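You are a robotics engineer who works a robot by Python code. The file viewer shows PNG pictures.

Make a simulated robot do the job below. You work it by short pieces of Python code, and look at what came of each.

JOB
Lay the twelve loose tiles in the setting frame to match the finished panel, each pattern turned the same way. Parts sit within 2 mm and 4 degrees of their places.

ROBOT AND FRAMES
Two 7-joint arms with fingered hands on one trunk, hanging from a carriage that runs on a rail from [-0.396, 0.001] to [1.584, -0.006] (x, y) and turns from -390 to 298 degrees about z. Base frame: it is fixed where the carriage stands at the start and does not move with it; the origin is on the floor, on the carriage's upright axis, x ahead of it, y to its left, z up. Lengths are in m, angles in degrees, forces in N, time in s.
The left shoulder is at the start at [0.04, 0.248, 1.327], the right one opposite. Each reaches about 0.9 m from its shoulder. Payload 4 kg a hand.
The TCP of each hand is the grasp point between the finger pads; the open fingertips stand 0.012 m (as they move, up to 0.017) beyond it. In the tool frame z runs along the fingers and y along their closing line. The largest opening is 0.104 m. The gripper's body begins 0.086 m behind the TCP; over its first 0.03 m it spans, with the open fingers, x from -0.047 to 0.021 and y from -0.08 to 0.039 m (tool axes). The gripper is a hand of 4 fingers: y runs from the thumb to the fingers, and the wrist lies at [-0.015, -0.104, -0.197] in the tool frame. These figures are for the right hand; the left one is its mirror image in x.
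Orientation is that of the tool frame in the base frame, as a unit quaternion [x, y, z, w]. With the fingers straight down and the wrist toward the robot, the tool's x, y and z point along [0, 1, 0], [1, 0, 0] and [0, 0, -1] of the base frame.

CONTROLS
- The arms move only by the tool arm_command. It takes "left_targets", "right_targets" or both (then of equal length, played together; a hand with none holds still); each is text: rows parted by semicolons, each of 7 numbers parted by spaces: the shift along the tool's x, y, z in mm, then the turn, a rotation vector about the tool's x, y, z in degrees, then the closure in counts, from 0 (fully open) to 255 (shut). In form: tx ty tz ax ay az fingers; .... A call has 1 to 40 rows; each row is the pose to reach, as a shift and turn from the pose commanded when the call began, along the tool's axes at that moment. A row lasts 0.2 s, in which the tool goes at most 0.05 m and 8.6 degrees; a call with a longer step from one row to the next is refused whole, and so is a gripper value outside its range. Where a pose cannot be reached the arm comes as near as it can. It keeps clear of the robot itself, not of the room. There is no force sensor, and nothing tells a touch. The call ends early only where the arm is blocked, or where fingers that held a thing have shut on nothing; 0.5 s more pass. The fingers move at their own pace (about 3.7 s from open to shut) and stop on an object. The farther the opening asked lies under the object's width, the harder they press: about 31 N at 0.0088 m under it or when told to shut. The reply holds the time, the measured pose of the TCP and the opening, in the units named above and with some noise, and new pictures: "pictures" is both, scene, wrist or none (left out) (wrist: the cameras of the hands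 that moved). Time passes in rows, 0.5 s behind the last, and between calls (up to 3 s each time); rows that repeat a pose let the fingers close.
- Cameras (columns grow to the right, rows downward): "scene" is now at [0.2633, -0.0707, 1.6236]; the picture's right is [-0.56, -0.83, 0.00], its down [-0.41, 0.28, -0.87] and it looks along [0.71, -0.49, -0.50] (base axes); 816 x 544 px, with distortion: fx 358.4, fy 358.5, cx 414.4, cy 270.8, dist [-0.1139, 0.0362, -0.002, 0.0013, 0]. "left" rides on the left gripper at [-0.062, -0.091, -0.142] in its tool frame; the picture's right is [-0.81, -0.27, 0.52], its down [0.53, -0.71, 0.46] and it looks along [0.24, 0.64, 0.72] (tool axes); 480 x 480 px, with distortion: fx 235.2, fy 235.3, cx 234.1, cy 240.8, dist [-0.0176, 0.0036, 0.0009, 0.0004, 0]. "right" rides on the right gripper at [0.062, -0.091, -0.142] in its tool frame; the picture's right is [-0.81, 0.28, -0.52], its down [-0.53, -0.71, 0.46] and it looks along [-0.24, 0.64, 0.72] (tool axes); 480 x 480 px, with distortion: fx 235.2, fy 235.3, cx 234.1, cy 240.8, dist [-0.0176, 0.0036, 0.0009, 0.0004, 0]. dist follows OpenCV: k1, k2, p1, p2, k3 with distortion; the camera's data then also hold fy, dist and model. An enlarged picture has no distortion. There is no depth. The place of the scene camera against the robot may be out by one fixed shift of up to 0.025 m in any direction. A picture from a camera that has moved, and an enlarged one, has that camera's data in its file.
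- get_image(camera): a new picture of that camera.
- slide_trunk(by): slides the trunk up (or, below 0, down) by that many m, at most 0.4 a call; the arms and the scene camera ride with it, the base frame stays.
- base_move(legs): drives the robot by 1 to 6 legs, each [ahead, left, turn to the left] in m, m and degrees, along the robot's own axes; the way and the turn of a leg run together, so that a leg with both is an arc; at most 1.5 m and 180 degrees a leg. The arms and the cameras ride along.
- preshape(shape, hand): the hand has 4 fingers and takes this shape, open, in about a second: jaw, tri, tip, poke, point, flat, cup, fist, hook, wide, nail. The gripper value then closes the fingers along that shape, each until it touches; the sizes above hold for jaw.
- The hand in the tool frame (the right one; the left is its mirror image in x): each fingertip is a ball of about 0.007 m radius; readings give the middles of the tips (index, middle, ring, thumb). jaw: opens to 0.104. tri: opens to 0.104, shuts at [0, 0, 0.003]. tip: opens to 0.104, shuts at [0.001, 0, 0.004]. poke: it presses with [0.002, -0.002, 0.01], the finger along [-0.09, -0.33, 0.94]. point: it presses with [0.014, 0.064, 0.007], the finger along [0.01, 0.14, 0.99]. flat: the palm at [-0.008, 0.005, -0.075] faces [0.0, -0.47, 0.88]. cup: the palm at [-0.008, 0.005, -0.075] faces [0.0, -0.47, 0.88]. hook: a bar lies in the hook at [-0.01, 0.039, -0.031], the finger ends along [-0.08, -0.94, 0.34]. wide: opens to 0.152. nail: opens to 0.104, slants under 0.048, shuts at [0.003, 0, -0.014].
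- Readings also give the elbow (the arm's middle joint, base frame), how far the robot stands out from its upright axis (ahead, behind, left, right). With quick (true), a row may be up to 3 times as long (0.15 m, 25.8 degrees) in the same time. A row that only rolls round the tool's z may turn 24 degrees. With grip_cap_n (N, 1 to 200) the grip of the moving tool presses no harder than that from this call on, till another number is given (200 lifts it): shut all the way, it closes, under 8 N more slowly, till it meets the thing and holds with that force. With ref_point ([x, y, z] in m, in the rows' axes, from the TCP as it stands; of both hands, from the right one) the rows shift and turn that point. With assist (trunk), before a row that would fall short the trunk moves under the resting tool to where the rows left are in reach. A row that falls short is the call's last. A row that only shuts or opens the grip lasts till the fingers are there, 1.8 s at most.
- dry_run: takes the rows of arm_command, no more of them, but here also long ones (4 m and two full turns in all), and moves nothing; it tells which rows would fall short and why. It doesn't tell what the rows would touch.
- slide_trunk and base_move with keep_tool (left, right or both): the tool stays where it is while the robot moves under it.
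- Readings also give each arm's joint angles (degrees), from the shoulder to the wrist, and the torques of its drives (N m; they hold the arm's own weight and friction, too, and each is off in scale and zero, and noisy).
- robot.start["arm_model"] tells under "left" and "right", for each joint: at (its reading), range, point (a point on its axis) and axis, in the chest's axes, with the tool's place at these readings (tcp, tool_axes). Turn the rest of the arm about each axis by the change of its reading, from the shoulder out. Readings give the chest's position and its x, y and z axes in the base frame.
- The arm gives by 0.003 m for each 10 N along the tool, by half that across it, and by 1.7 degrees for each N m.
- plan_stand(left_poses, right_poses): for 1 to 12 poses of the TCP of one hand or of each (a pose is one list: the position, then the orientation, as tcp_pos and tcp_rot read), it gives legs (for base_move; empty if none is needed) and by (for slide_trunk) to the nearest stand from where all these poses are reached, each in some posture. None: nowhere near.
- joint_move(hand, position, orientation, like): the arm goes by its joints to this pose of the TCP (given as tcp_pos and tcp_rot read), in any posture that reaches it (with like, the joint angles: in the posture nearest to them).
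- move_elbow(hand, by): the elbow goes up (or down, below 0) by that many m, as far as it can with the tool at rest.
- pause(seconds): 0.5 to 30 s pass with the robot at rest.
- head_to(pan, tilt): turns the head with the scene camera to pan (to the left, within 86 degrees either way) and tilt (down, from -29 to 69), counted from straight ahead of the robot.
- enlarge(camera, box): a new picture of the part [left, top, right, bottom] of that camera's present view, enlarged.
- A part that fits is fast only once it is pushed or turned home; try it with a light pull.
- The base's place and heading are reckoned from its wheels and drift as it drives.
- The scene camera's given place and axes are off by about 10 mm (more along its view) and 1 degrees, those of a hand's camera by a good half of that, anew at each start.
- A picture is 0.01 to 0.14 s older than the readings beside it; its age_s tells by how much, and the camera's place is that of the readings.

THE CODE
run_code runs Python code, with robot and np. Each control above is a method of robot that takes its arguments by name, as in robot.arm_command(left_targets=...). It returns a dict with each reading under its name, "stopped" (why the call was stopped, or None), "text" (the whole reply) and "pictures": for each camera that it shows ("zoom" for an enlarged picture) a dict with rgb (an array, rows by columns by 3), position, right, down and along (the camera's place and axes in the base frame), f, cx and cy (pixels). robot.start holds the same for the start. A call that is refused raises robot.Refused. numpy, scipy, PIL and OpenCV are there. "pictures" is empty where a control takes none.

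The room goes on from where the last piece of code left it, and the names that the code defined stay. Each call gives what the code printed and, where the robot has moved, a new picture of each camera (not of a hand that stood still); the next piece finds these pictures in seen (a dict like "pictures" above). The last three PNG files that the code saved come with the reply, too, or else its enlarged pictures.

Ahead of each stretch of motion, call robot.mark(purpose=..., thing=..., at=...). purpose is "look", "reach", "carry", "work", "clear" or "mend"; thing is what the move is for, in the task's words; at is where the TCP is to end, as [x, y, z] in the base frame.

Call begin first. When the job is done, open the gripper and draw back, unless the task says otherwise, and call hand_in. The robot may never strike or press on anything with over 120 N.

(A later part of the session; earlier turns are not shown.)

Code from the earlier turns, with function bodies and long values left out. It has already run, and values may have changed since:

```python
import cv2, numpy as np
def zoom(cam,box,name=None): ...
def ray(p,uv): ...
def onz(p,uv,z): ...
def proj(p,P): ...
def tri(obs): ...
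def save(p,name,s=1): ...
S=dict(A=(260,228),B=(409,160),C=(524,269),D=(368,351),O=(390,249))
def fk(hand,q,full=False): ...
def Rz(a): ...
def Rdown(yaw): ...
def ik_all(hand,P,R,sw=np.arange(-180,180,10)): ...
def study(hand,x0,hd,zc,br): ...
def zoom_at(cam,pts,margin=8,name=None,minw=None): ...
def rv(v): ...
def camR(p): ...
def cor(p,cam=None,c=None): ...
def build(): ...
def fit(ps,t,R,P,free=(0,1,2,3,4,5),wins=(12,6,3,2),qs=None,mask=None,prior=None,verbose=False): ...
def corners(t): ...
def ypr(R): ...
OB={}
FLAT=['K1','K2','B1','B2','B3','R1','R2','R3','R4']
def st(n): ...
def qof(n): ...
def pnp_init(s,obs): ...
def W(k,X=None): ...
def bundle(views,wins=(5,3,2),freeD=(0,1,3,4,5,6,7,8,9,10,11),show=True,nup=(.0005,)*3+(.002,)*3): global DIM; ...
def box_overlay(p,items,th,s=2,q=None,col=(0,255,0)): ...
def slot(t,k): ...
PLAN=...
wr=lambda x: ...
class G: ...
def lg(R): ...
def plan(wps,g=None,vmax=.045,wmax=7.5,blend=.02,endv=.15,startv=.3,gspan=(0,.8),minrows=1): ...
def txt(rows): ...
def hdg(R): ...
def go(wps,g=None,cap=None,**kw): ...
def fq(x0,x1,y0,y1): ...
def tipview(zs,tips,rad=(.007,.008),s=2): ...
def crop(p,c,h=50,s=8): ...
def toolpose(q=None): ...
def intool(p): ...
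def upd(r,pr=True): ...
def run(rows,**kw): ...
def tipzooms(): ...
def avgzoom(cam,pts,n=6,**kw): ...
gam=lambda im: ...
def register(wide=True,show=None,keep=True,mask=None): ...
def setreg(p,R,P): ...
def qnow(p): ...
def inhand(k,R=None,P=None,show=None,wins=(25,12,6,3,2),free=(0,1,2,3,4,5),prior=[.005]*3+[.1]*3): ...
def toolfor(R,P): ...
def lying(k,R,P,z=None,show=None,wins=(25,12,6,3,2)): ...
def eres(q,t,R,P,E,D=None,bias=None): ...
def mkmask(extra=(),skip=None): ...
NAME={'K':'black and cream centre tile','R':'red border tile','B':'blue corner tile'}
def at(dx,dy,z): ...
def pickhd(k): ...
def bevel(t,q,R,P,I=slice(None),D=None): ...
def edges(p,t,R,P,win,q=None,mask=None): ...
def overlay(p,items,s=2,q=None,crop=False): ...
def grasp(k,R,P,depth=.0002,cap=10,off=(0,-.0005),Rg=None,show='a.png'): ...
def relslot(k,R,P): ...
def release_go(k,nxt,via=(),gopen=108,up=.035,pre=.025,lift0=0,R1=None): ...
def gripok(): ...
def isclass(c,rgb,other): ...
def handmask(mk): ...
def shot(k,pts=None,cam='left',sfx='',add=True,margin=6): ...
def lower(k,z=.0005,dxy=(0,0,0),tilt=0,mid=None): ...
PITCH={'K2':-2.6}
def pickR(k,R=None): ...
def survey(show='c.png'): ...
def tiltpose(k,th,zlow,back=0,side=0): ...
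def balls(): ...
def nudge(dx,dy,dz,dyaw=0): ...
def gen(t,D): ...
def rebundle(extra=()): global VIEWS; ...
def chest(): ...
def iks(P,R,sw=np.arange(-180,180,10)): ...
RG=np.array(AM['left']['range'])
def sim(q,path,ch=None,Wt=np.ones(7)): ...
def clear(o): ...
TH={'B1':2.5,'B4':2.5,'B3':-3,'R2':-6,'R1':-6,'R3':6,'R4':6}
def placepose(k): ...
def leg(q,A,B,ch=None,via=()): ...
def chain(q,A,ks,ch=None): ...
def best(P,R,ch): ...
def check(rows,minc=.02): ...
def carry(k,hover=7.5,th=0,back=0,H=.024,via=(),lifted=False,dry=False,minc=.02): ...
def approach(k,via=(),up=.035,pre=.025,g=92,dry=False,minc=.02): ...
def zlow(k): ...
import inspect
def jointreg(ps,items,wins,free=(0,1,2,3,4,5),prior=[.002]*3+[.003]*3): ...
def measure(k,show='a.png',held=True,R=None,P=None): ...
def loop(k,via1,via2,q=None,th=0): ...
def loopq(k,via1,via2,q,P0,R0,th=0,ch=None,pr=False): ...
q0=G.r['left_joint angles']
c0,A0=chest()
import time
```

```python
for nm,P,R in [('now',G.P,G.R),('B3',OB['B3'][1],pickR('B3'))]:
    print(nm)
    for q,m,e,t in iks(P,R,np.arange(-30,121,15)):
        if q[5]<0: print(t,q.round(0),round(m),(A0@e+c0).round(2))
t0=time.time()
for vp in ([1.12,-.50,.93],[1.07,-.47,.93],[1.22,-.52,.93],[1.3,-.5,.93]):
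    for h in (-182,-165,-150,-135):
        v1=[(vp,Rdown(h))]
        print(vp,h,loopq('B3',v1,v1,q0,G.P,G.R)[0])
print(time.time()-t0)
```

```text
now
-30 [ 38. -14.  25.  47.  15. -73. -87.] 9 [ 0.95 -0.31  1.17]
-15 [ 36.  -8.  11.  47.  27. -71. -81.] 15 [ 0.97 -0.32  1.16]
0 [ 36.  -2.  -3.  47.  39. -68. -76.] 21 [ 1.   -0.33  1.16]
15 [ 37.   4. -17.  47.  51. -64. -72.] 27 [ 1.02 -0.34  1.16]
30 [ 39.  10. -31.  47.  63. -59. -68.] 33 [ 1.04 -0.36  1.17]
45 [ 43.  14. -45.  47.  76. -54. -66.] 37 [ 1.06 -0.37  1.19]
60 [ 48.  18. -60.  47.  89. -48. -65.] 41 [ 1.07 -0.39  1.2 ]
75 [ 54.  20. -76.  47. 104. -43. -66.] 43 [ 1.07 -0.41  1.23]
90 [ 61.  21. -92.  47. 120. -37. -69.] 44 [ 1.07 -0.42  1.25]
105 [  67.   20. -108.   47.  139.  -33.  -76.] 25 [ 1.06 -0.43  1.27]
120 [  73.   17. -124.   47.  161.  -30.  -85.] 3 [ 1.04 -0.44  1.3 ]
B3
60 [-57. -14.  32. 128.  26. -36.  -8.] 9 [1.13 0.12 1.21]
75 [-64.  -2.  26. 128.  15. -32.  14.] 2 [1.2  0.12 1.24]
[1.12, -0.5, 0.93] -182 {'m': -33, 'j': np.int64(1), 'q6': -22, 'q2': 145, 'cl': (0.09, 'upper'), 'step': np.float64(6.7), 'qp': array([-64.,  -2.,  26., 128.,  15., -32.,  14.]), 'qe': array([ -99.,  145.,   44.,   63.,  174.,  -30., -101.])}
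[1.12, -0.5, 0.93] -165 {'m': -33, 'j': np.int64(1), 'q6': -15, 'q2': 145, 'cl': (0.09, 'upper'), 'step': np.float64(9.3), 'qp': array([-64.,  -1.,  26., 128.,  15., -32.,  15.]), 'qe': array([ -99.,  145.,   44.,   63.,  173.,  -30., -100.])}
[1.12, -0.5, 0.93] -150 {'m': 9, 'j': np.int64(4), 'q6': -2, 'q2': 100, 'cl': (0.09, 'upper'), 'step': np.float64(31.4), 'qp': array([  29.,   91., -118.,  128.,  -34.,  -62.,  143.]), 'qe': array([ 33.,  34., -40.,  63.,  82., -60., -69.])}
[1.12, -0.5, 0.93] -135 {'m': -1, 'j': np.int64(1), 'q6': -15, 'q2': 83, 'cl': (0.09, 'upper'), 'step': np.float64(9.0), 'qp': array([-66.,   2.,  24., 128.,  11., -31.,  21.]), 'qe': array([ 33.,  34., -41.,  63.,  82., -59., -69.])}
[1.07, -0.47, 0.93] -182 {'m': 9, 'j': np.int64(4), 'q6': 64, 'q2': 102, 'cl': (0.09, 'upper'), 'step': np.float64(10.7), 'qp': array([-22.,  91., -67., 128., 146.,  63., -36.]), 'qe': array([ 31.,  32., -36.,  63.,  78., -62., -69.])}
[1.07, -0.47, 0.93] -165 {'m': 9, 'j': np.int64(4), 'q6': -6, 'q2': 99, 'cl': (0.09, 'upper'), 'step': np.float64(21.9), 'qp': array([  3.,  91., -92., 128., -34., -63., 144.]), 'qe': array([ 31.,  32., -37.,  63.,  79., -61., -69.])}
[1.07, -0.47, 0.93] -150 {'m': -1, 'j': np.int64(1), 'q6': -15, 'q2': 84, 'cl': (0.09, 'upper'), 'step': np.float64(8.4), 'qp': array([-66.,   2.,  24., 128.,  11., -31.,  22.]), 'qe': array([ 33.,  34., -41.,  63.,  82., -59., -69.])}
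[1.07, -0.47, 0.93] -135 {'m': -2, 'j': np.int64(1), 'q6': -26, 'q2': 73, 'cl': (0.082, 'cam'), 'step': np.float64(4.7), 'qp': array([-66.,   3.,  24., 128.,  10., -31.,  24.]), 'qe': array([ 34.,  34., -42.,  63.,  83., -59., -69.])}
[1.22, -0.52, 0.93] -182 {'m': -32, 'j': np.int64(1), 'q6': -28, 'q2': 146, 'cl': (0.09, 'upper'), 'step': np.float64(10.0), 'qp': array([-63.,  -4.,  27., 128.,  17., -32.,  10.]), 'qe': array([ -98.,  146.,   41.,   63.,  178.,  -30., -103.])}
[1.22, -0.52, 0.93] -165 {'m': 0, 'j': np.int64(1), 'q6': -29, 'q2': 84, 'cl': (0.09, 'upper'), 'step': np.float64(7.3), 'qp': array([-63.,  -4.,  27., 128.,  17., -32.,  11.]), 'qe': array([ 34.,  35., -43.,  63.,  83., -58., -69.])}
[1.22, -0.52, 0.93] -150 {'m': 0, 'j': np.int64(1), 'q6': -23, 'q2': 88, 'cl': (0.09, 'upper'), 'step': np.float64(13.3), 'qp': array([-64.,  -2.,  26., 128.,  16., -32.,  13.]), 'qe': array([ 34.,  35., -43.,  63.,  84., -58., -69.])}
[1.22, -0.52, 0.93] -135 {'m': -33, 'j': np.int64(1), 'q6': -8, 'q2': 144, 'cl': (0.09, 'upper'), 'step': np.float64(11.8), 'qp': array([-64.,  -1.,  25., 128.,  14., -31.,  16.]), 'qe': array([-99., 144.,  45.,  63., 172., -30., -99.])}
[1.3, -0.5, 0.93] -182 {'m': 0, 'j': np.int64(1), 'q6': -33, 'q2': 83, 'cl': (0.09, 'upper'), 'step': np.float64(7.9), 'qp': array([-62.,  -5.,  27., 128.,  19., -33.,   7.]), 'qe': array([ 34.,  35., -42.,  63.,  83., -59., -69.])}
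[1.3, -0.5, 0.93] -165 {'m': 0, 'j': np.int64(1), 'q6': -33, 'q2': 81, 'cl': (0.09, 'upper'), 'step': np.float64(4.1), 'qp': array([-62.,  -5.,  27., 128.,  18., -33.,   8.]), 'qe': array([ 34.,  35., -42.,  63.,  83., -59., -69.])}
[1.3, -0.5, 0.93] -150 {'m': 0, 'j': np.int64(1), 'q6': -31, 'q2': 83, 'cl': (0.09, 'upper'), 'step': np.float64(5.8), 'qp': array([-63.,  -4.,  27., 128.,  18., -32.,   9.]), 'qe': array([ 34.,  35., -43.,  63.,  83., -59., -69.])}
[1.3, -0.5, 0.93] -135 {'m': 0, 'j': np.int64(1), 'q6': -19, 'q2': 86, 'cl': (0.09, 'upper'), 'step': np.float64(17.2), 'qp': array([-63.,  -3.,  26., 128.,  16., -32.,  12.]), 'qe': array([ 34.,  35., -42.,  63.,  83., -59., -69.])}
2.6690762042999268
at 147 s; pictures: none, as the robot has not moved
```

```python
def stand(x,hd,dz=0): return np.array([x,0,1.404+dz]),Rz(hd)
def bestloop(k,q,P,R,ch,h0,pr=False):
    h=pickhd(k);hp=PLAN[k][1]-1.5;res=[]
    vy=min(-.5,(OB[k][1][1]-.54)/2)
    for f in (.3,.5,.7):
        v1=[([1.12,vy,.93],Rdown(h0+(h-h0)*f))];v2=[([1.12,vy,.93],Rdown(hp+(h-hp)*f))]
        d,qe,Ps,Re=loopq(k,v1,v2,q,P,R,th=TH.get(k,0),ch=ch)
        sc=min(d['m'],-d['q6']-3,95-d['q2'],d['cl'][0]*500);res.append((sc,f,d,qe,Ps,Re))
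    return max(res,key=lambda r:r[0])
def startq(ch,P,R,sw=45):
    c,A=ch;S=[s for s in ik_all('left',A.T@(P-[0,0,.007]-c),A.T@R,[sw]) if s[0][5]<0];return S[0][0] if S else None
t0=time.time()
for x,hd,dz in [(.878,-112.5,0),(.878,-95,0),(.82,-95,0),(.82,-105,0),(.82,-112.5,0),(.85,-85,0),(.85,-95,.04),(.85,-95,-.04)]:
    ch=stand(x,hd,dz);P,R=np.array([.89,-.6,.894]),Rdown(-181.5);q=startq(ch,P,R);h0=-181.5;print('==',x,hd,dz)
    if q is None: continue
    for k in ['B3','R4','R2','R1','R3']:
        sc,f,d,q,P,R=bestloop(k,q,P,R,ch,h0);h0=PLAN[k][1]-1.5;print(k,round(sc),f,d['m'],d['j'],d['q6'],d['q2'],d['cl'],d['qp'],d['qe'])
print(time.time()-t0)
```

```text
== 0.878 -112.5 0
B3 3 0.3 3 1 -34 56 (0.114, 'cam') [-60.  -9.  30. 128.  22. -34.   1.] [ 30.  29. -31.  63.  70. -66. -68.]
R4 0 0.3 0 1 -33 63 (0.125, 'upper') [-66.   3.  41. 115.  69. -33. -41.] [ 14.  37. -29.  83.  79. -57. -66.]
R2 27 0.7 27 1 -36 52 (0.06, 'upper') [-34.  44.  26.  87.  46. -36.  10.] [ 32.  16. -43.  69.  54. -62. -45.]
R1 2 0.7 19 6 -62 32 (0.004, 'upper') [-23.  25.  45.  85.  -2. -74.  76.] [ 21.   7. -24.  75.  -7. -69.  45.]
R3 -26 0.5 10 1 -39 34 (-0.051, 'fore') [-51.  33.  29. 108.  20. -39.  42.] [ -7.   7. -31. 104. -33. -68.  58.]
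== 0.878 -95 0
B3 10 0.3 10 1 -33 66 (0.108, 'upper') [-52.  32.   6. 126.   0. -41.  42.] [ 54.   2. -50.  24.  78. -63. -84.]
R4 -3 0.5 -3 1 -17 86 (0.111, 'upper') [-67.  46.  21. 116.  38. -20.  12.] [ 38.  22. -53.  63.  85. -58. -73.]
R2 17 0.3 17 2 -31 66 (0.064, 'upper') [  9.  60. -31.  77.  46. -31.  27.] [ 49.  -6. -63.  38.  69. -56. -58.]
R1 18 0.3 18 2 -37 65 (0.037, 'upper') [ -4.  52.  -6.  77.  15. -76.  99.] [ 42.  -3. -52.  49.   6. -60.  52.]
R3 -26 0.7 21 2 -39 78 (-0.051, 'fore') [-14.  70. -25. 102.  15. -39.  75.] [ 17.  11. -60.  91. -20. -72.  69.]
== 0.82 -95 0
B3 9 0.3 9 1 -27 71 (0.083, 'upper') [-54.  28.  17. 122.  16. -37.  25.] [ 50.  11. -46.  34.  77. -66. -84.]
R4 -1 0.7 -1 1 -19 79 (0.089, 'upper') [-66.  45.  27. 109.  66. -20. -17.] [ 34.  27. -48.  66.  86. -62. -77.]
R2 22 0.3 28 2 -28 66 (0.044, 'upper') [ 10.  61. -29.  68.  62. -28.   9.] [ 45.   5. -60.  52.  66. -59. -56.]
R1 7 0.5 28 2 -51 55 (0.014, 'upper') [ -1.  48.   1.  66.  12. -70.  88.] [ 36.   5. -48.  60.   7. -62.  47.]
R3 -26 0.7 28 2 -31 79 (-0.051, 'fore') [-22.  70. -15.  96.  23. -31.  66.] [ 10.  17. -53.  99. -19. -69.  63.]
== 0.82 -105 0
B3 6 0.3 6 1 -36 59 (0.091, 'upper') [-57.   6.  30. 123.  28. -36.   2.] [ 36.  25. -35.  55.  73. -68. -75.]
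R4 1 0.3 1 1 -31 65 (0.092, 'upper') [-64.  20.  39. 109.  76. -31. -41.] [ 20.  35. -32.  77.  82. -62. -73.]
R2 20 0.3 34 1 -27 68 (0.041, 'upper') [-22.  61.   3.  75.  62. -27.   8.] [ 35.  16. -47.  67.  59. -63. -50.]
R1 -6 0.7 21 6 -59 37 (-0.012, 'upper') [-14.  35.  34.  72.   1. -70.  76.] [ 24.  10. -30.  73.  -1. -67.  43.]
R3 -24 0.5 15 1 -35 47 (-0.048, 'fore') [-46.  46.  22.  99.  28. -35.  39.] [ -6.  13. -34. 105. -27. -66.  56.]
== 0.82 -112.5 0
B3 6 0.3 6 1 -36 49 (0.091, 'upper') [-57.  -8.  39. 123.  38. -36. -13.] [ 25.  32. -23.  66.  70. -69. -72.]
R4 2 0.3 2 1 -39 51 (0.092, 'upper') [-62.   5.  48. 107.  80. -39. -52.] [  7.  38. -18.  84.  80. -63. -72.]
R2 19 0.3 27 1 -36 53 (0.038, 'upper') [-32.  44.  31.  77.  58. -36.  -7.] [ 26.  22. -36.  77.  54. -65. -48.]
R1 -18 0.7 24 4 -61 34 (-0.037, 'upper') [-17.  27.  52.  74.  -3. -68.  67.] [ 15.   9. -15.  82.  -6. -69.  37.]
R3 -26 0.3 14 1 -38 29 (-0.051, 'fore') [-48.  29.  36. 101.  34. -38.  22.] [-18.   2. -18. 110. -33. -60.  46.]
== 0.85 -85 0
== 0.85 -95 0.04
B3 4 0.3 4 4 -27 65 (0.111, 'upper') [-49.  28.   8. 117.   5. -35.  33.] [ 53.   2. -50.  17.  82. -61. -93.]
R4 -94 0.3 -94 4 -58 29 (0.145, 'cam') [  67.   29.  -22.  -85.  141.  -69. -158.] [  68.  -13.  -34.  -34.   95.  -60. -132.]
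R2 -60 0.3 -60 4 -32 22 (0.141, 'cam') [  69.   22.  -28.  -44.  125.  -32. -107.] [ 61. -23. -29. -11.  59. -46. -91.]
R1 -83 0.7 -83 4 21 26 (0.093, 'fore') [ 67.  26. -27. -43. 174.  17. -91.] [  66.  -27.  -31.  -24.  173.   21. -131.]
R3 -86 0.7 -86 4 20 -5 (0.006, 'fore') [ 56.  -5. -61. -71. 167. -46. -96.] [  31.  -61. -102.  -67.  203.   -3. -104.]
== 0.85 -95 -0.04
B3 6 0.3 6 1 -30 75 (0.091, 'upper') [-57.  31.  16. 131.  11. -43.  33.] [ 50.  12. -47.  43.  75. -69. -75.]
R4 -60 0.7 -29 1 30 155 (0.088, 'upper') [-66.  36.  33. 119.  58. -30. -14.] [-95. 155.  45.  72.  -6.  30.  77.]
R2 -82 0.3 -37 1 37 177 (0.141, 'cam') [-75. 127.   6.  80. -41. -11. 177.] [-103.  177.   60.   55.  -53.   35.  126.]
R1 -89 0.3 -37 2 37 184 (0.102, 'cam') [-97. 171. -50.  79.  79.  14. 194.] [-90. 184.  34.  63.  75. -34.  95.]
R3 -89 0.3 -37 2 -32 184 (0.015, 'fore') [-69. 144. -16. 105. -21. -36. 185.] [-86. 183.  35. 101.  35. -62. 142.]
14.849956274032593
at 147 s; pictures: none, as the robot has not moved
```

```python
def legscore(q,path,ch=None):
    o=sim(q,path,ch);Q=np.array([x[0] for x in o]);m=np.minimum(Q-RG[:,0],RG[:,1]-Q);cl=clear(o[::4]+o[-1:])
    L=sum(np.linalg.norm(b[0]-a[0]) for a,b in zip(path[:-1],path[1:]));tv=np.abs(np.diff(Q,axis=0)).sum()
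    return dict(m=round(float(m.min()),1),j=int(m.min(0).argmin()+1),q6=round(Q[:,5].max()),q2=round(Q[:,1].max()),cl=cl,L=round(float(L),3),tv=round(tv),q=Q[-1].round(0))
def search(q,head,tail,h0,h1,xs,ys,fs=(0,.15,.3,.45,.6,.8,1),z=.93,top=5,mcap=15):
    res=[]
    for x in xs:
        for y in ys:
            for f in fs:
                v=(np.array([x,y,z]),Rdown(h0+(h1-h0)*f));d=legscore(q,head+[v]+tail)
                sc=min(d['m'],-d['q6']-5,95-d['q2'],d['cl'][0]*400,mcap)-d['L']*10-d['tv']/200;res.append((sc,(x,y,round(h0+(h1-h0)*f)),d))
    res.sort(key=lambda r:-r[0])
    for r in res[:top]:print(round(r[0],1),r[1],r[2])
    return res
k='B3';Rg=pickR(k);Pk=OB[k][1]
r1=search(q0,[(G.P,G.R),(G.P+[0,0,.035],G.R)],[(Pk+[0,0,.035],Rg),(Pk,Rg)],-182,-82,(.95,1.05,1.15,1.25),(-.46,-.52,-.58))
Rs,Ps=slot('B',3);Re=Rdown(-181.5)
r2=search(r1[0][2]['q'],[(Pk,Rg),(Pk+[0,0,.035],Rg)],[(Ps+[0,0,.033],Re),(Ps,Re)],-82,-182,(1.05,1.12,1.18,1.25),(-.46,-.52,-.58))
```

```text
-10.6 (1.15, -0.52, -167) {'m': 0.5, 'j': 1, 'q6': -22, 'q2': 78, 'cl': (0.09, 'upper'), 'L': 0.734, 'tv': 746, 'q': array([-64.,  -2.,  26., 128.,  15., -32.,  13.])}
-10.8 (1.15, -0.46, -122) {'m': -0.8, 'j': 1, 'q6': -27, 'q2': 66, 'cl': (0.09, 'upper'), 'L': 0.695, 'tv': 616, 'q': array([-66.,   2.,  24., 128.,  11., -31.,  21.])}
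-10.8 (1.15, -0.46, -167) {'m': 0.0, 'j': 1, 'q6': -26, 'q2': 83, 'cl': (0.09, 'upper'), 'L': 0.695, 'tv': 780, 'q': array([-63.,  -3.,  26., 128.,  16., -32.,  12.])}
-10.9 (1.15, -0.52, -152) {'m': 0.2, 'j': 1, 'q6': -16, 'q2': 82, 'cl': (0.09, 'upper'), 'L': 0.734, 'tv': 748, 'q': array([-64.,  -1.,  25., 128.,  14., -31.,  16.])}
-10.9 (1.05, -0.46, -152) {'m': -1.1, 'j': 1, 'q6': -21, 'q2': 77, 'cl': (0.088, 'cam'), 'L': 0.66, 'tv': 642, 'q': array([-66.,   3.,  24., 128.,  10., -31.,  23.])}
-7.5 (1.05, -0.46, -112) {'m': 0.3, 'j': 1, 'q6': -33, 'q2': 41, 'cl': (0.042, 'cam'), 'L': 0.529, 'tv': 504, 'q': array([ 28.,  28., -28.,  63.,  72., -66., -71.])}
-7.5 (1.05, -0.46, -127) {'m': 0.3, 'j': 1, 'q6': -33, 'q2': 49, 'cl': (0.057, 'cam'), 'L': 0.529, 'tv': 505, 'q': array([ 30.,  30., -31.,  63.,  75., -64., -70.])}
-7.6 (1.05, -0.46, -97) {'m': 0.3, 'j': 1, 'q6': -33, 'q2': 35, 'cl': (0.034, 'cam'), 'L': 0.529, 'tv': 518, 'q': array([ 27.,  26., -24.,  63.,  68., -68., -71.])}
-7.6 (1.05, -0.52, -112) {'m': 0.3, 'j': 1, 'q6': -33, 'q2': 40, 'cl': (0.063, 'cam'), 'L': 0.535, 'tv': 506, 'q': array([ 28.,  28., -27.,  63.,  71., -66., -71.])}
-7.6 (1.05, -0.52, -127) {'m': 0.3, 'j': 1, 'q6': -33, 'q2': 48, 'cl': (0.073, 'cam'), 'L': 0.535, 'tv': 507, 'q': array([ 29.,  30., -31.,  63.,  74., -64., -70.])}
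at 147 s; pictures: none, as the robot has not moved
```

```python
def search(q,head,tail,h0,h1,xs,ys,fs=(0,.15,.3,.45,.6,.8,1),z=.93,top=5,mcap=15,ch=None):
    res=[]
    for x in xs:
        for y in ys:
            for f in fs:
                v=(np.array([x,y,z]),Rdown(h0+(h1-h0)*f));d=legscore(q,head+[v]+tail,ch)
                sc=min(d['m'],-d['q6']-5,95-d['q2'],d['cl'][0]*400,mcap)-d['L']*10-d['tv']/200;res.append((sc,(x,y,round(h0+(h1-h0)*f)),d))
    res.sort(key=lambda r:-r[0])
    for r in res[:top]:print(round(r[0],1),r[1],r[2])
    return res
for (x,hd,dz) in [(.878,-112.5,0),(.878,-112.5,.05),(.878,-100,0),(.84,-100,.03),(.8,-100,.03)]:
  ch=stand(x,hd,dz)
  for sw in (0,20,45):
    print('==',x,hd,dz,sw)
    for k,P0 in (('B3',np.array([.85,-.6,.897])),('R4',slot('B',3)[1])):
        Rg=pickR(k);Pk=OB[k][1];q=startq(ch,P0,Re,sw)
        if q is None: continue
        r1=search(q,[(P0,Re),(P0+[0,0,.035],Re)],[(Pk+[0,0,.035],Rg),(Pk,Rg)],-182,pickhd(k),(1.05,1.15),(-.5,),fs=(0,.2,.4,.6,.8),top=1,ch=ch)
```

```text
== 0.878 -112.5 0 0
-10.5 (1.05, -0.5, -162) {'m': -0.3, 'j': 2, 'q6': -42, 'q2': 5, 'cl': (-0.008, 'upper'), 'L': 0.557, 'tv': 356, 'q': array([-50., -23.,  39., 128.,  31., -42., -23.])}
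-4.5 (1.05, -0.5, -148) {'m': 4.0, 'j': 2, 'q6': -64, 'q2': 5, 'cl': (0.008, 'upper'), 'L': 0.62, 'tv': 300, 'q': array([-36., -19.,  67., 115.,  58., -64., -61.])}
== 0.878 -112.5 0 20
-1.5 (1.05, -0.5, -122) {'m': 6.0, 'j': 2, 'q6': -38, 'q2': 18, 'cl': (0.049, 'upper'), 'L': 0.557, 'tv': 376, 'q': array([-55., -16.,  34., 128.,  27., -38., -12.])}
4.0 (1.05, -0.5, -148) {'m': 11.9, 'j': 1, 'q6': -49, 'q2': 20, 'cl': (0.063, 'upper'), 'L': 0.62, 'tv': 342, 'q': array([-52., -10.,  53., 115.,  65., -49., -52.])}
== 0.878 -112.5 0 45
-5.2 (1.15, -0.5, -162) {'m': 3.6, 'j': 1, 'q6': -34, 'q2': 60, 'cl': (0.115, 'cam'), 'L': 0.6, 'tv': 553, 'q': array([-60.,  -9.,  29., 128.,  22., -34.,   1.])}
-8.1 (1.15, -0.5, -182) {'m': 0.7, 'j': 1, 'q6': -34, 'q2': 59, 'cl': (0.124, 'upper'), 'L': 0.636, 'tv': 487, 'q': array([-65.,   2.,  42., 115.,  69., -34., -42.])}
== 0.878 -112.5 0.05 0
-5.6 (1.05, -0.5, -102) {'m': 1.8, 'j': 2, 'q6': -35, 'q2': 3, 'cl': (0.006, 'fore'), 'L': 0.557, 'tv': 375, 'q': array([-47., -21.,  38., 118.,  32., -35., -25.])}
-0.9 (1.05, -0.5, -131) {'m': 7.0, 'j': 2, 'q6': -55, 'q2': 6, 'cl': (0.024, 'upper'), 'L': 0.62, 'tv': 337, 'q': array([-38., -15.,  61., 107.,  61., -55., -64.])}
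== 0.878 -112.5 0.05 20
1.6 (1.05, -0.5, -102) {'m': 9.2, 'j': 1, 'q6': -30, 'q2': 16, 'cl': (0.046, 'fore'), 'L': 0.557, 'tv': 411, 'q': array([-54., -11.,  30., 118.,  24., -30.,  -6.])}
5.9 (1.05, -0.5, -165) {'m': 13.8, 'j': 1, 'q6': -43, 'q2': 23, 'cl': (0.081, 'upper'), 'L': 0.62, 'tv': 336, 'q': array([-50.,  -7.,  49., 107.,  66., -43., -57.])}
== 0.878 -112.5 0.05 45
-2.3 (1.15, -0.5, -162) {'m': 6.6, 'j': 1, 'q6': -23, 'q2': 60, 'cl': (0.115, 'cam'), 'L': 0.6, 'tv': 582, 'q': array([-56.,  -6.,  27., 118.,  19., -28.,   3.])}
-8.8 (1.15, -0.5, -165) {'m': -0.1, 'j': 1, 'q6': -22, 'q2': 57, 'cl': (0.135, 'upper'), 'L': 0.636, 'tv': 472, 'q': array([-66.,  12.,  33., 107.,  73., -22., -42.])}
== 0.878 -100 0 0
-4.2 (1.15, -0.5, -102) {'m': 3.9, 'j': 2, 'q6': -48, 'q2': 0, 'cl': (0.009, 'upper'), 'L': 0.6, 'tv': 356, 'q': array([-41., -19.,  32., 127.,  22., -48., -24.])}
2.9 (1.15, -0.5, -131) {'m': 10.8, 'j': 2, 'q6': -65, 'q2': 4, 'cl': (0.027, 'upper'), 'L': 0.636, 'tv': 318, 'q': array([-32., -12.,  54., 117.,  49., -65., -57.])}
== 0.878 -100 0 20
3.2 (1.05, -0.5, -122) {'m': 10.8, 'j': 4, 'q6': -43, 'q2': 18, 'cl': (0.053, 'upper'), 'L': 0.557, 'tv': 409, 'q': array([-50.,  -2.,  22., 127.,  16., -43.,  -1.])}
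6.9 (1.05, -0.5, -165) {'m': 16.0, 'j': 1, 'q6': -49, 'q2': 27, 'cl': (0.073, 'upper'), 'L': 0.62, 'tv': 379, 'q': array([-48.,   3.,  40., 117.,  55., -49., -41.])}
== 0.878 -100 0 45
-3.2 (1.05, -0.5, -182) {'m': 5.6, 'j': 1, 'q6': -27, 'q2': 71, 'cl': (0.103, 'upper'), 'L': 0.557, 'tv': 641, 'q': array([-57.,  22.,  13., 127.,   2., -39.,  35.])}
-11.0 (1.15, -0.5, -131) {'m': -1.5, 'j': 1, 'q6': -24, 'q2': 71, 'cl': (0.115, 'upper'), 'L': 0.636, 'tv': 631, 'q': array([-67.,  31.,  27., 117.,  51., -24., -10.])}
== 0.84 -100 0.03 0
-5.1 (1.05, -0.5, -162) {'m': 2.3, 'j': 2, 'q6': -50, 'q2': 8, 'cl': (0.008, 'upper'), 'L': 0.557, 'tv': 364, 'q': array([-33., -20.,  42., 119.,  30., -50., -37.])}
3.9 (1.15, -0.5, -165) {'m': 12.7, 'j': 2, 'q6': -68, 'q2': 15, 'cl': (0.03, 'upper'), 'L': 0.636, 'tv': 342, 'q': array([-24., -10.,  61., 107.,  49., -68., -65.])}
== 0.84 -100 0.03 20
7.4 (1.05, -0.5, -122) {'m': 18.0, 'j': 1, 'q6': -40, 'q2': 18, 'cl': (0.05, 'upper'), 'L': 0.557, 'tv': 396, 'q': array([-46.,  -2.,  27., 119.,  25., -40., -11.])}
7.0 (1.05, -0.5, -165) {'m': 19.4, 'j': 1, 'q6': -48, 'q2': 27, 'cl': (0.071, 'upper'), 'L': 0.62, 'tv': 369, 'q': array([-44.,   6.,  42., 107.,  61., -48., -49.])}
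== 0.84 -100 0.03 45
-0.4 (1.05, -0.5, -182) {'m': 8.3, 'j': 1, 'q6': -22, 'q2': 71, 'cl': (0.095, 'upper'), 'L': 0.557, 'tv': 630, 'q': array([-54.,  18.,  17., 119.,  13., -33.,  22.])}
-10.5 (1.15, -0.5, -165) {'m': -1.1, 'j': 1, 'q6': -12, 'q2': 77, 'cl': (0.11, 'upper'), 'L': 0.636, 'tv': 615, 'q': array([-66.,  38.,  25., 107.,  64., -16., -19.])}
== 0.8 -100 0.03 0
-9.0 (1.15, -0.5, -182) {'m': 1.7, 'j': 2, 'q6': -56, 'q2': 23, 'cl': (-0.002, 'upper'), 'L': 0.6, 'tv': 445, 'q': array([-25., -21.,  53., 116.,  34., -56., -47.])}
-1.8 (1.15, -0.5, -182) {'m': 13.9, 'j': 6, 'q6': -73, 'q2': 21, 'cl': (0.016, 'upper'), 'L': 0.636, 'tv': 367, 'q': array([-18.,  -6.,  68., 101.,  49., -73., -70.])}
== 0.8 -100 0.03 20
5.2 (1.05, -0.5, -162) {'m': 16.0, 'j': 2, 'q6': -46, 'q2': 27, 'cl': (0.032, 'upper'), 'L': 0.557, 'tv': 397, 'q': array([-40.,  -7.,  38., 116.,  35., -46., -27.])}
7.1 (1.05, -0.5, -148) {'m': 22.6, 'j': 1, 'q6': -52, 'q2': 24, 'cl': (0.047, 'upper'), 'L': 0.62, 'tv': 342, 'q': array([-41.,   8.,  47., 101.,  65., -52., -55.])}
== 0.8 -100 0.03 45
-0.4 (1.05, -0.5, -182) {'m': 8.3, 'j': 1, 'q6': -18, 'q2': 73, 'cl': (0.079, 'upper'), 'L': 0.557, 'tv': 621, 'q': array([-54.,  19.,  23., 116.,  24., -31.,  12.])}
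-8.7 (1.15, -0.5, -148) {'m': 0.2, 'j': 1, 'q6': -19, 'q2': 67, 'cl': (0.095, 'upper'), 'L': 0.636, 'tv': 513, 'q': array([-65.,  38.,  28., 101.,  83., -19., -38.])}
at 147 s; pictures: none, as the robot has not moved
```

```python
k='B3';Rg=pickR(k);Pk=OB[k][1]
for dz in (.045,):
  ch=(c0+[0,0,dz],A0);P1=G.P+[0,0,dz]
  for sw in (5,15,22,30,42):
    q=startq(ch,P1,G.R,sw);print('sw',sw,q.round(0),'elbow z',(A0@fk('left',q,True)[2][3]+ch[0]).round(3))
    r1=search(q,[(P1,G.R)],[(Pk+[0,0,.035],Rg),(Pk,Rg)],-182,pickhd(k),(1.05,1.12),(-.5,),fs=(.2,.4,.6,.8),top=2,ch=ch)
    r2=search(r1[0][2]['q'],[(Pk,Rg),(Pk+[0,0,.035],Rg)],[(Ps+[0,0,.033],Re),(Ps,Re)],-82,-182,(1.05,1.12),(-.5,),fs=(.2,.4,.6,.8),top=1,ch=ch)
print((A0@fk('left',np.array(q0),True)[2][3]+ch[0]).round(3))
```

```text
sw 5 [ 36.  -0.  -8.  47.  43. -67. -75.] elbow z [ 1.005 -0.33   1.205]
-4.3 (1.12, -0.5, -102) {'m': 4.2, 'j': 2, 'q6': -34, 'q2': 5, 'cl': (0.013, 'upper'), 'L': 0.668, 'tv': 372, 'q': array([-50., -18.,  35., 119.,  30., -34., -19.])}
-4.5 (1.05, -0.5, -122) {'m': 3.7, 'j': 2, 'q6': -34, 'q2': 6, 'cl': (0.013, 'upper'), 'L': 0.639, 'tv': 362, 'q': array([-50., -18.,  36., 119.,  30., -34., -20.])}
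-3.1 (1.05, -0.5, -122) {'m': 4.1, 'j': 2, 'q6': -35, 'q2': 15, 'cl': (0.064, 'cam'), 'L': 0.531, 'tv': 381, 'q': array([ 27.,  13.,  -4.,  53.,  51., -72., -84.])}
sw 15 [ 37.   4. -17.  47.  51. -64. -72.] elbow z [ 1.021 -0.34   1.207]
0.9 (1.05, -0.5, -122) {'m': 9.3, 'j': 2, 'q6': -31, 'q2': 16, 'cl': (0.043, 'upper'), 'L': 0.639, 'tv': 393, 'q': array([-54., -13.,  31., 119.,  25., -31.,  -9.])}
0.4 (1.12, -0.5, -102) {'m': 9.1, 'j': 1, 'q6': -31, 'q2': 15, 'cl': (0.043, 'upper'), 'L': 0.668, 'tv': 400, 'q': array([-54., -12.,  30., 119.,  24., -31.,  -8.])}
2.0 (1.05, -0.5, -122) {'m': 9.4, 'j': 2, 'q6': -32, 'q2': 23, 'cl': (0.064, 'cam'), 'L': 0.531, 'tv': 409, 'q': array([ 27.,  18., -13.,  53.,  60., -68., -81.])}
sw 22 [ 38.   7. -23.  47.  57. -62. -70.] elbow z [ 1.031 -0.347  1.211]
0.4 (1.05, -0.5, -142) {'m': 8.9, 'j': 1, 'q6': -31, 'q2': 30, 'cl': (0.066, 'upper'), 'L': 0.639, 'tv': 428, 'q': array([-54., -11.,  30., 119.,  24., -31.,  -7.])}
-0.4 (1.12, -0.5, -122) {'m': 8.4, 'j': 1, 'q6': -30, 'q2': 27, 'cl': (0.065, 'upper'), 'L': 0.668, 'tv': 422, 'q': array([-55., -11.,  30., 119.,  23., -30.,  -6.])}
1.4 (1.05, -0.5, -122) {'m': 8.8, 'j': 1, 'q6': -32, 'q2': 25, 'cl': (0.064, 'cam'), 'L': 0.531, 'tv': 416, 'q': array([ 27.,  19., -15.,  53.,  61., -67., -81.])}
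sw 30 [ 39.  10. -31.  47.  63. -59. -68.] elbow z [ 1.041 -0.356  1.217]
-0.7 (1.12, -0.5, -162) {'m': 8.6, 'j': 1, 'q6': -30, 'q2': 49, 'cl': (0.089, 'upper'), 'L': 0.668, 'tv': 532, 'q': array([-55., -11.,  30., 119.,  24., -30.,  -6.])}
-1.5 (1.05, -0.5, -162) {'m': 7.4, 'j': 1, 'q6': -30, 'q2': 46, 'cl': (0.088, 'upper'), 'L': 0.639, 'tv': 498, 'q': array([-56.,  -9.,  28., 119.,  22., -30.,  -2.])}
1.1 (1.05, -0.5, -122) {'m': 8.5, 'j': 1, 'q6': -31, 'q2': 25, 'cl': (0.064, 'cam'), 'L': 0.531, 'tv': 418, 'q': array([ 28.,  19., -16.,  53.,  62., -67., -80.])}
sw 42 [ 42.  13. -42.  47.  73. -55. -66.] elbow z [ 1.054 -0.369  1.228]
-7.1 (1.05, -0.5, -162) {'m': 2.3, 'j': 1, 'q6': -21, 'q2': 69, 'cl': (0.101, 'cam'), 'L': 0.639, 'tv': 604, 'q': array([-60.,   1.,  23., 119.,  10., -27.,  18.])}
-7.5 (1.12, -0.5, -142) {'m': 2.2, 'j': 1, 'q6': -17, 'q2': 72, 'cl': (0.112, 'cam'), 'L': 0.668, 'tv': 605, 'q': array([-61.,   1.,  22., 119.,  10., -27.,  19.])}
-5.5 (1.05, -0.5, -102) {'m': 2.3, 'j': 1, 'q6': -28, 'q2': 35, 'cl': (0.052, 'cam'), 'L': 0.531, 'tv': 493, 'q': array([ 29.,  24., -26.,  53.,  71., -63., -78.])}
[ 1.057 -0.369  1.227]
at 147 s; pictures: none, as the robot has not moved
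```

```python
def approach(k,via=(),up=.035,pre=.025,g=92,dry=False,minc=.02):
    Rg=pickR(k);Pp=OB[k][1]-Rg@[0,0,pre]
    rows=plan(([(G.P+[0,0,up],G.R)] if up else [])+[*via,(Pp+[0,0,.012],Rg),(Pp,Rg)],g=g,gspan=(.2,.5),blend=.01,startv=.2)
    if not check(rows,minc) or dry: return False
    robot.mark(purpose='reach',thing=NAME[k[0]],at=OB[k][1].tolist());ok=run(rows)
    G.tR,G.tP=lying(k,*OB[k],show='a.png') if k in FLAT else inhand(k,*OB[k],show='a.png')
    return ok
robot.mark(purpose='clear',thing=NAME['B'],at=(G.P+[0,0,.045]).tolist())
upd(robot.slide_trunk(by=.045))
robot.mark(purpose='reach',thing=NAME['B'],at=OB['B3'][1].tolist())
upd(robot.move_elbow(hand='left',by=-.015))
approach('B3',via=[([1.06,-.5,.935],Rdown(-140))],up=0,dry=True)
```

```text
st 61 t 147.9 stop None P [ 0.7305 -0.6173  0.943 ] (read [ 0.8 -0.5 -5.1]) hd 178.13 z [-0.0581 -0.0079] w 0.062 tips [ -0.3  36.    4.9   0.2 -38.4   2.6] 
   q [42.4, 14.2, -43.9, 47.8, 74.4, -54.4, -65.2] elb [1.0559, -0.3716, 1.2281] chest 1.4492 tq [18.85, 1.42, 0.92, 5.18, 0.62, 0.15, 0.1]
st 62 t 148.7 stop None P [ 0.7307 -0.6172  0.9428] (read [ 0.7 -0.4 -5.1]) hd 178.14 z [-0.0593 -0.0072] w 0.062 tips [ -0.3  36.    4.9   0.2 -38.4   2.6] 
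   q [39.6, 10.9, -33.9, 47.9, 65.9, -58.3, -66.8] elb [1.0491, -0.3611, 1.2147] chest 1.4487 tq [18.71, 1.13, 0.29, 5.74, 0.65, 0.32, 0.11]
sim q [-61.  -4.  26. 124.  16. -30.  10.] margin 4 j1 max q6 -30 max q2 46 clear (0.087, 'cam') elb [1.19 0.12 1.28] rows 18
at 149 s; pictures: scene, right, left
```

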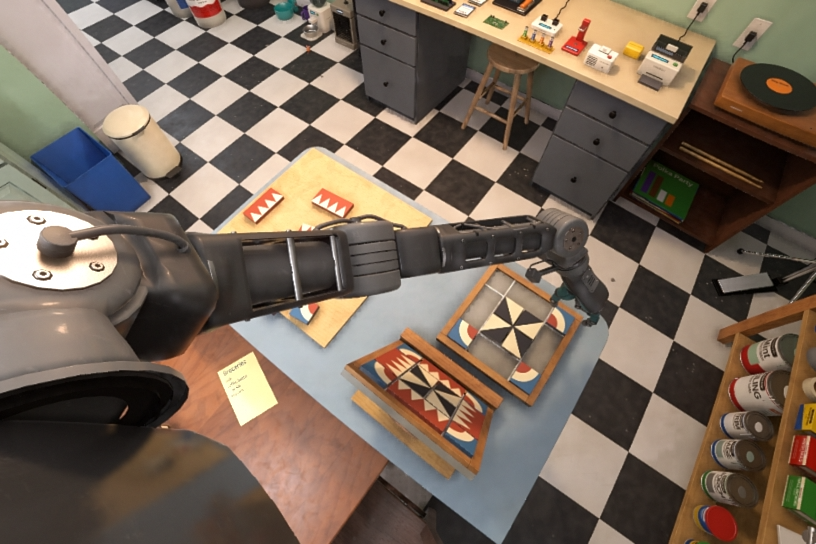

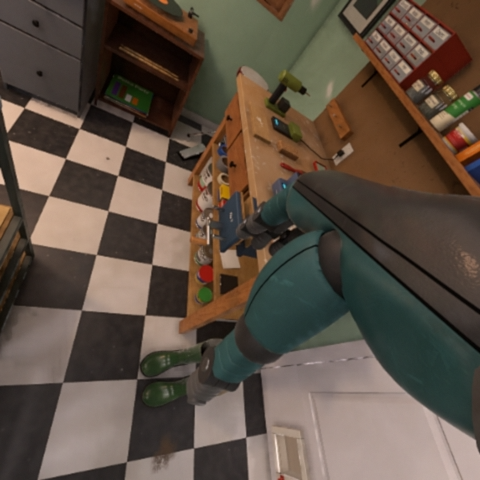

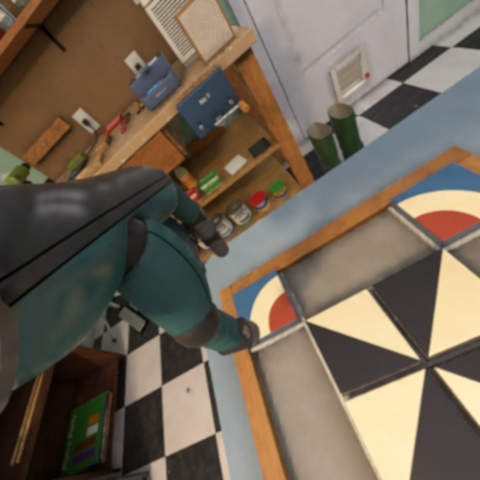

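```python
for v in [([1.12,-.5,.93],-162),([1.12,-.48,.93],-170),([1.16,-.48,.93],-160),([1.15,-.5,.93],-175)]:
    print(v);approach('B3',via=[(v[0],Rdown(v[1]))],up=0,dry=True)
```

```text
([1.12, -0.5, 0.93], -162)
sim q [-58. -10.  29. 124.  22. -32.  -1.] margin 7 j1 max q6 -32 max q2 53 clear (0.101, 'upper') elb [1.16 0.12 1.26] rows 23
([1.12, -0.48, 0.93], -170)
sim q [-58. -11.  30. 124.  23. -32.  -3.] margin 7 j1 max q6 -32 max q2 55 clear (0.101, 'upper') elb [1.15 0.12 1.26] rows 24
([1.16, -0.48, 0.93], -160)
sim q [-58. -11.  30. 124.  23. -33.  -3.] margin 7 j1 max q6 -31 max q2 54 clear (0.101, 'upper') elb [1.15 0.12 1.26] rows 23
([1.15, -0.5, 0.93], -175)
sim q [-57. -11.  30. 124.  23. -33.  -4.] margin 7 j1 max q6 -31 max q2 55 clear (0.102, 'upper') elb [1.15 0.12 1.26] rows 25
at 149 s; pictures: scene
```

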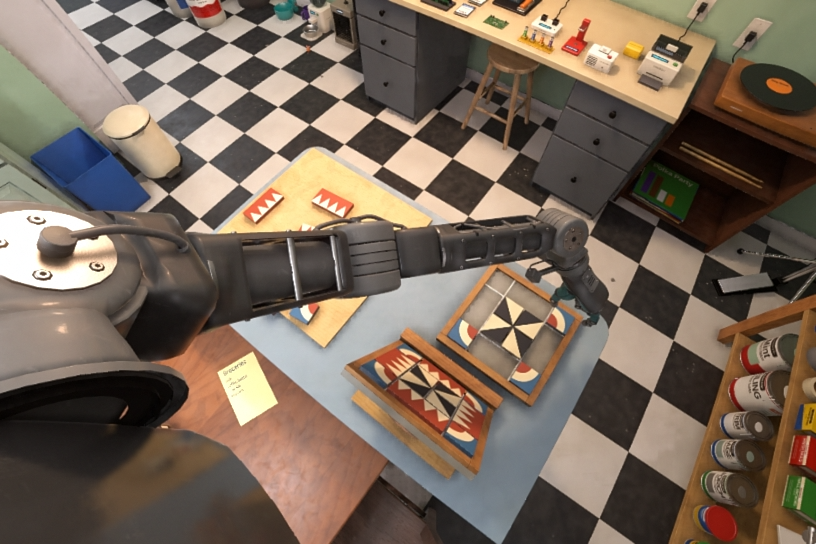

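```python
PITCH['B3']=0.3
ok=approach('B3',via=[([1.12,-.49,.93],Rdown(-162))],up=0);print(ok)
survey('c.png')
```

```text
sim q [-58. -10.  29. 124.  22. -33.  -1.] margin 7 j1 max q6 -33 max q2 54 clear (0.101, 'upper') elb [1.16 0.12 1.26] rows 23
st 63 t 154.2 stop None P [ 1.2193 -0.2976  0.9126] (read [ 0.  -0.3 -4.9]) hd -81.72 z [0.0003 0.0044] w 0.069 tips [  0.2  39.5   4.8   0.2 -39.9   3. ] 
   q [-60.4, -5.0, 26.5, 124.2, 17.5, -30.9, 7.3] elb [1.18, 0.1208, 1.2638] chest 1.4493 tq [-5.23, 2.8, -0.24, 5.58, 0.21, 0.75, 0.05]
   miss mm [ 2.  -0.3 -1.2] deg [-0.04 -0.06  0.  ]
tile B3 [ 1.2172 -0.2952  0.8895] [8.37 0.   0.  ] [119] 0.44 sd [0.09 0.09 0.18 1.63] | in tool [-1.7  -2.61 23.08] normal deg [ 0.05 -0.25] yaw -0.09
True
frame [-0.22  0.02  0.  ] -1.52 0.39
K4 top [0.3  0.35 0.  ] bottom  yaw -0.03 [100] 0.27 | free: dz -4.3 tilt [-0.6 -0.3]
K1 top [-0.12  0.39  0.  ] bott yaw -0.01 [96] 0.13 | free: dz 1.6 tilt [ 0.5 -0.1]
K3 top [ 0.09 -0.56  0.  ] bott yaw -0.05 [107] 0.58 | free: dz 10.1 tilt [1.4 0.4]
K2 top [0.13 0.03 0.  ] bottom  yaw 0.02 [96] 0.79 | free: dz 8.8 tilt [ 2.4 -0.9]
B2 top [-0.49 -0.62  0.  ] bott yaw -0.13 [138] 0.36 | free: dz -3.2 tilt [-0.3  0.4]
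B1 top [ 0.49 -0.53  0.  ] bott yaw -0.14 [138] 0.3 | free: dz -1.9 tilt [-0.1 -0.5]
B4 top [0.38 0.43 0.  ] bottom  yaw 0.01 [137] 0.21 | free: dz -2.5 tilt [-0.1  0. ]
at 154 s; pictures: scene, left, a.png, c.png
```

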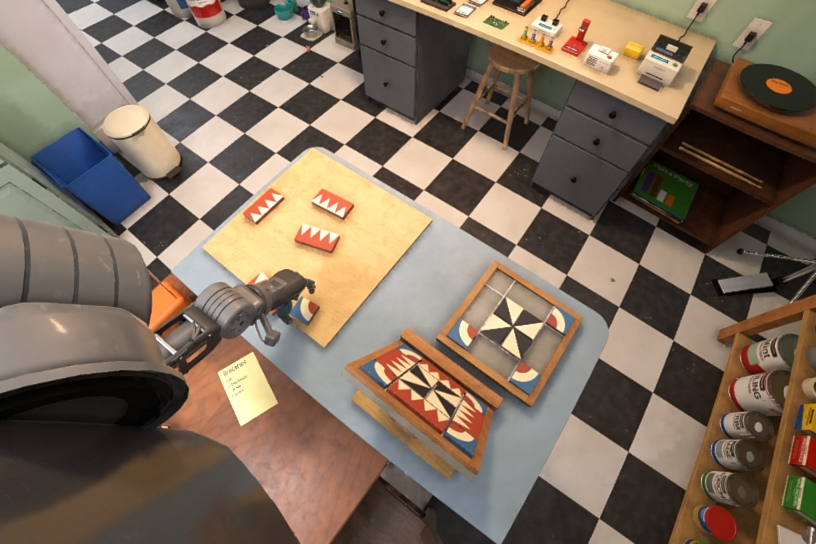

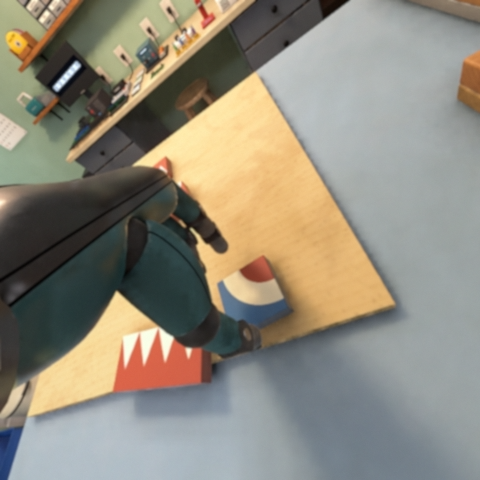

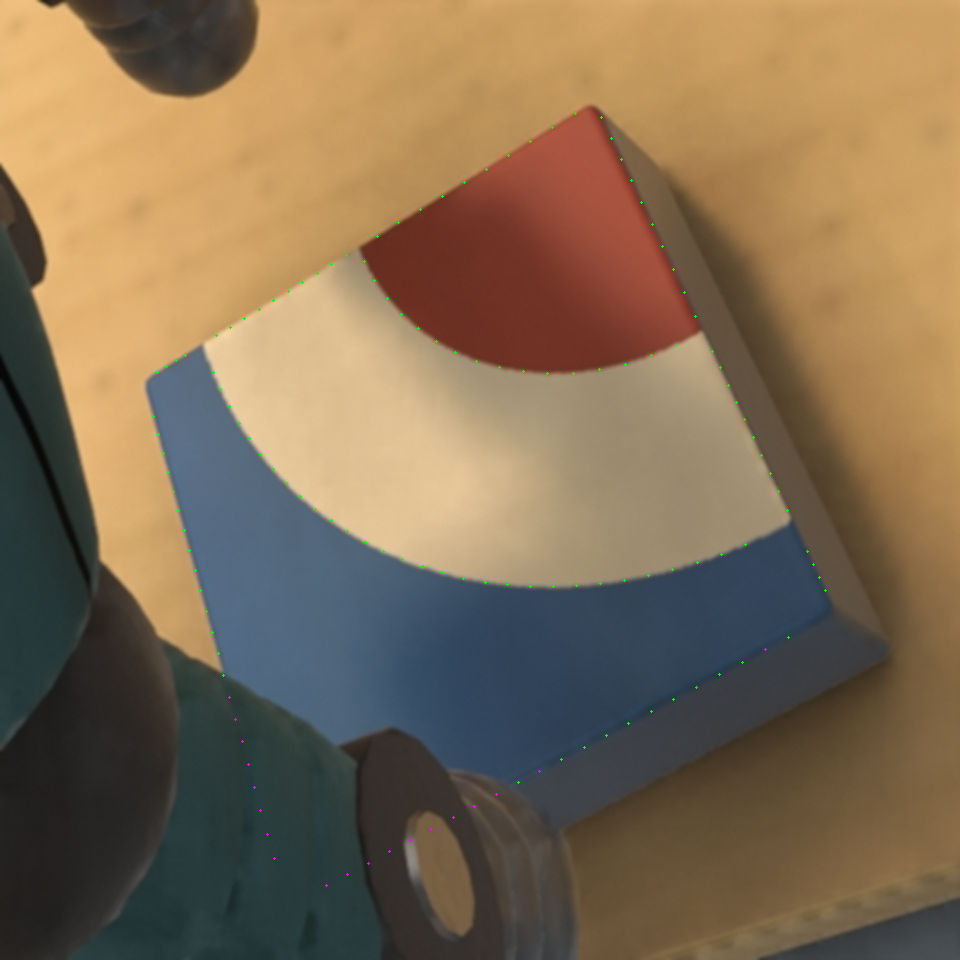

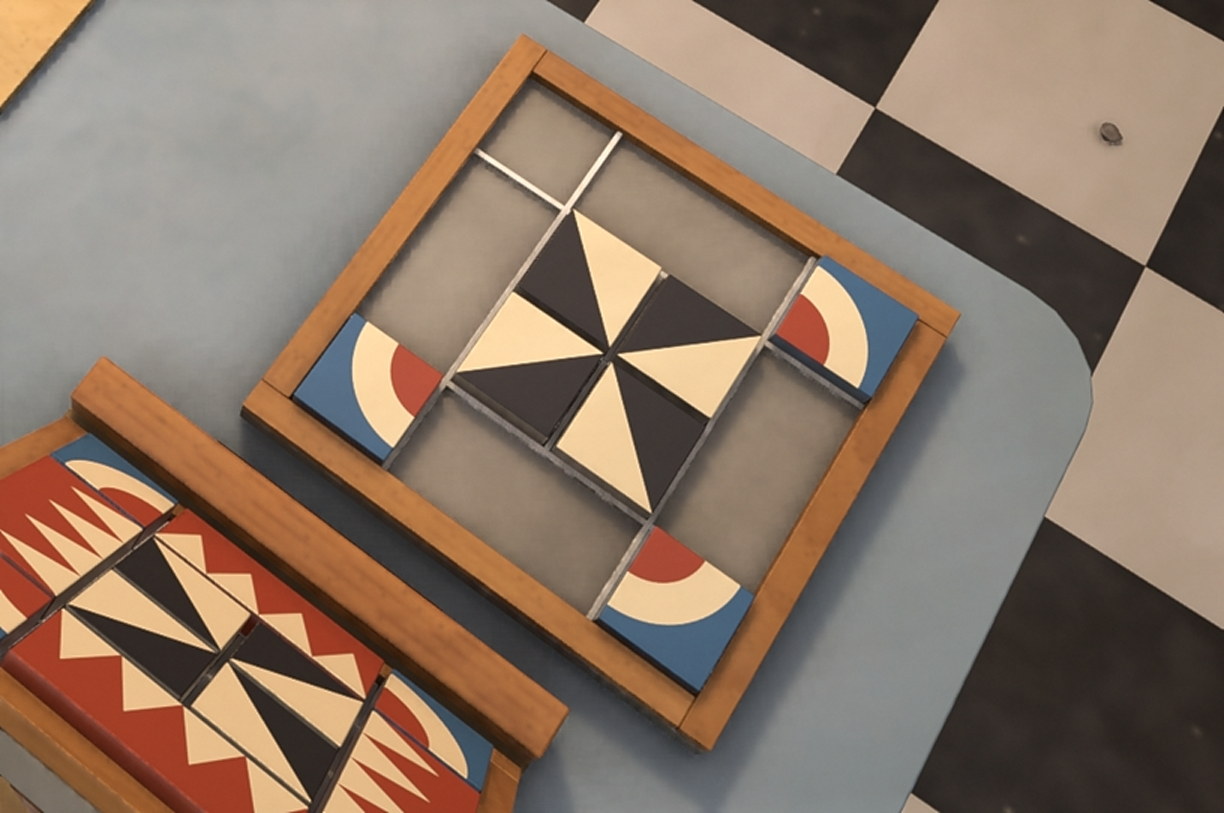

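```python
grasp('B3',G.tR,G.tP,depth=-.0004,off=(0,-.0013),show='b.png')
if gripok():
    for v in [([1.06,-.5,.93],-122),([1.08,-.48,.93],-135)]: carry('B3',hover=9,th=-3,back=0,via=[(v[0],Rdown(v[1]))],dry=True)
```

```text
st 64 t 157.1 stop None P [ 1.2167 -0.2979  0.8901] (read [-0.7  0.7 -5. ]) hd -81.83 z [0.0004 0.0047] w 0.0437 tips [ -0.2  28.1   3.5  -0.6 -31.2   3.2] 
   q [-60.3, -1.1, 23.3, 120.5, 11.7, -27.8, 15.2] elb [1.1999, 0.1099, 1.2617] chest 1.4499 tq [-4.53, 2.44, 0.05, 5.62, 0.11, 0.74, 0.06]
   miss mm [-0.7 -1.4  0.2] deg [-0.03 -0.07 -0.2 ]
tile B3 [ 1.2172 -0.2965  0.8879] [ 8.13 -0.27  0.57] [83] 0.39 sd [0.17 0.21 0.4  5.5  5.32 2.24] | in tool [ 0.68 -1.34  2.13] normal deg [ 0.66 -0.45] yaw 0.04
sim q [ 30.  26. -32.  58.  69. -62. -71.] margin 3 j1 max q6 -29 max q2 42 clear (0.071, 'cam') elb [ 1.15 -0.34  1.21] rows 20
sim q [ 32.  28. -36.  58.  73. -60. -70.] margin 3 j1 max q6 -29 max q2 54 clear (0.09, 'cam') elb [ 1.15 -0.35  1.22] rows 19
at 157 s; pictures: scene, left, b.png
```

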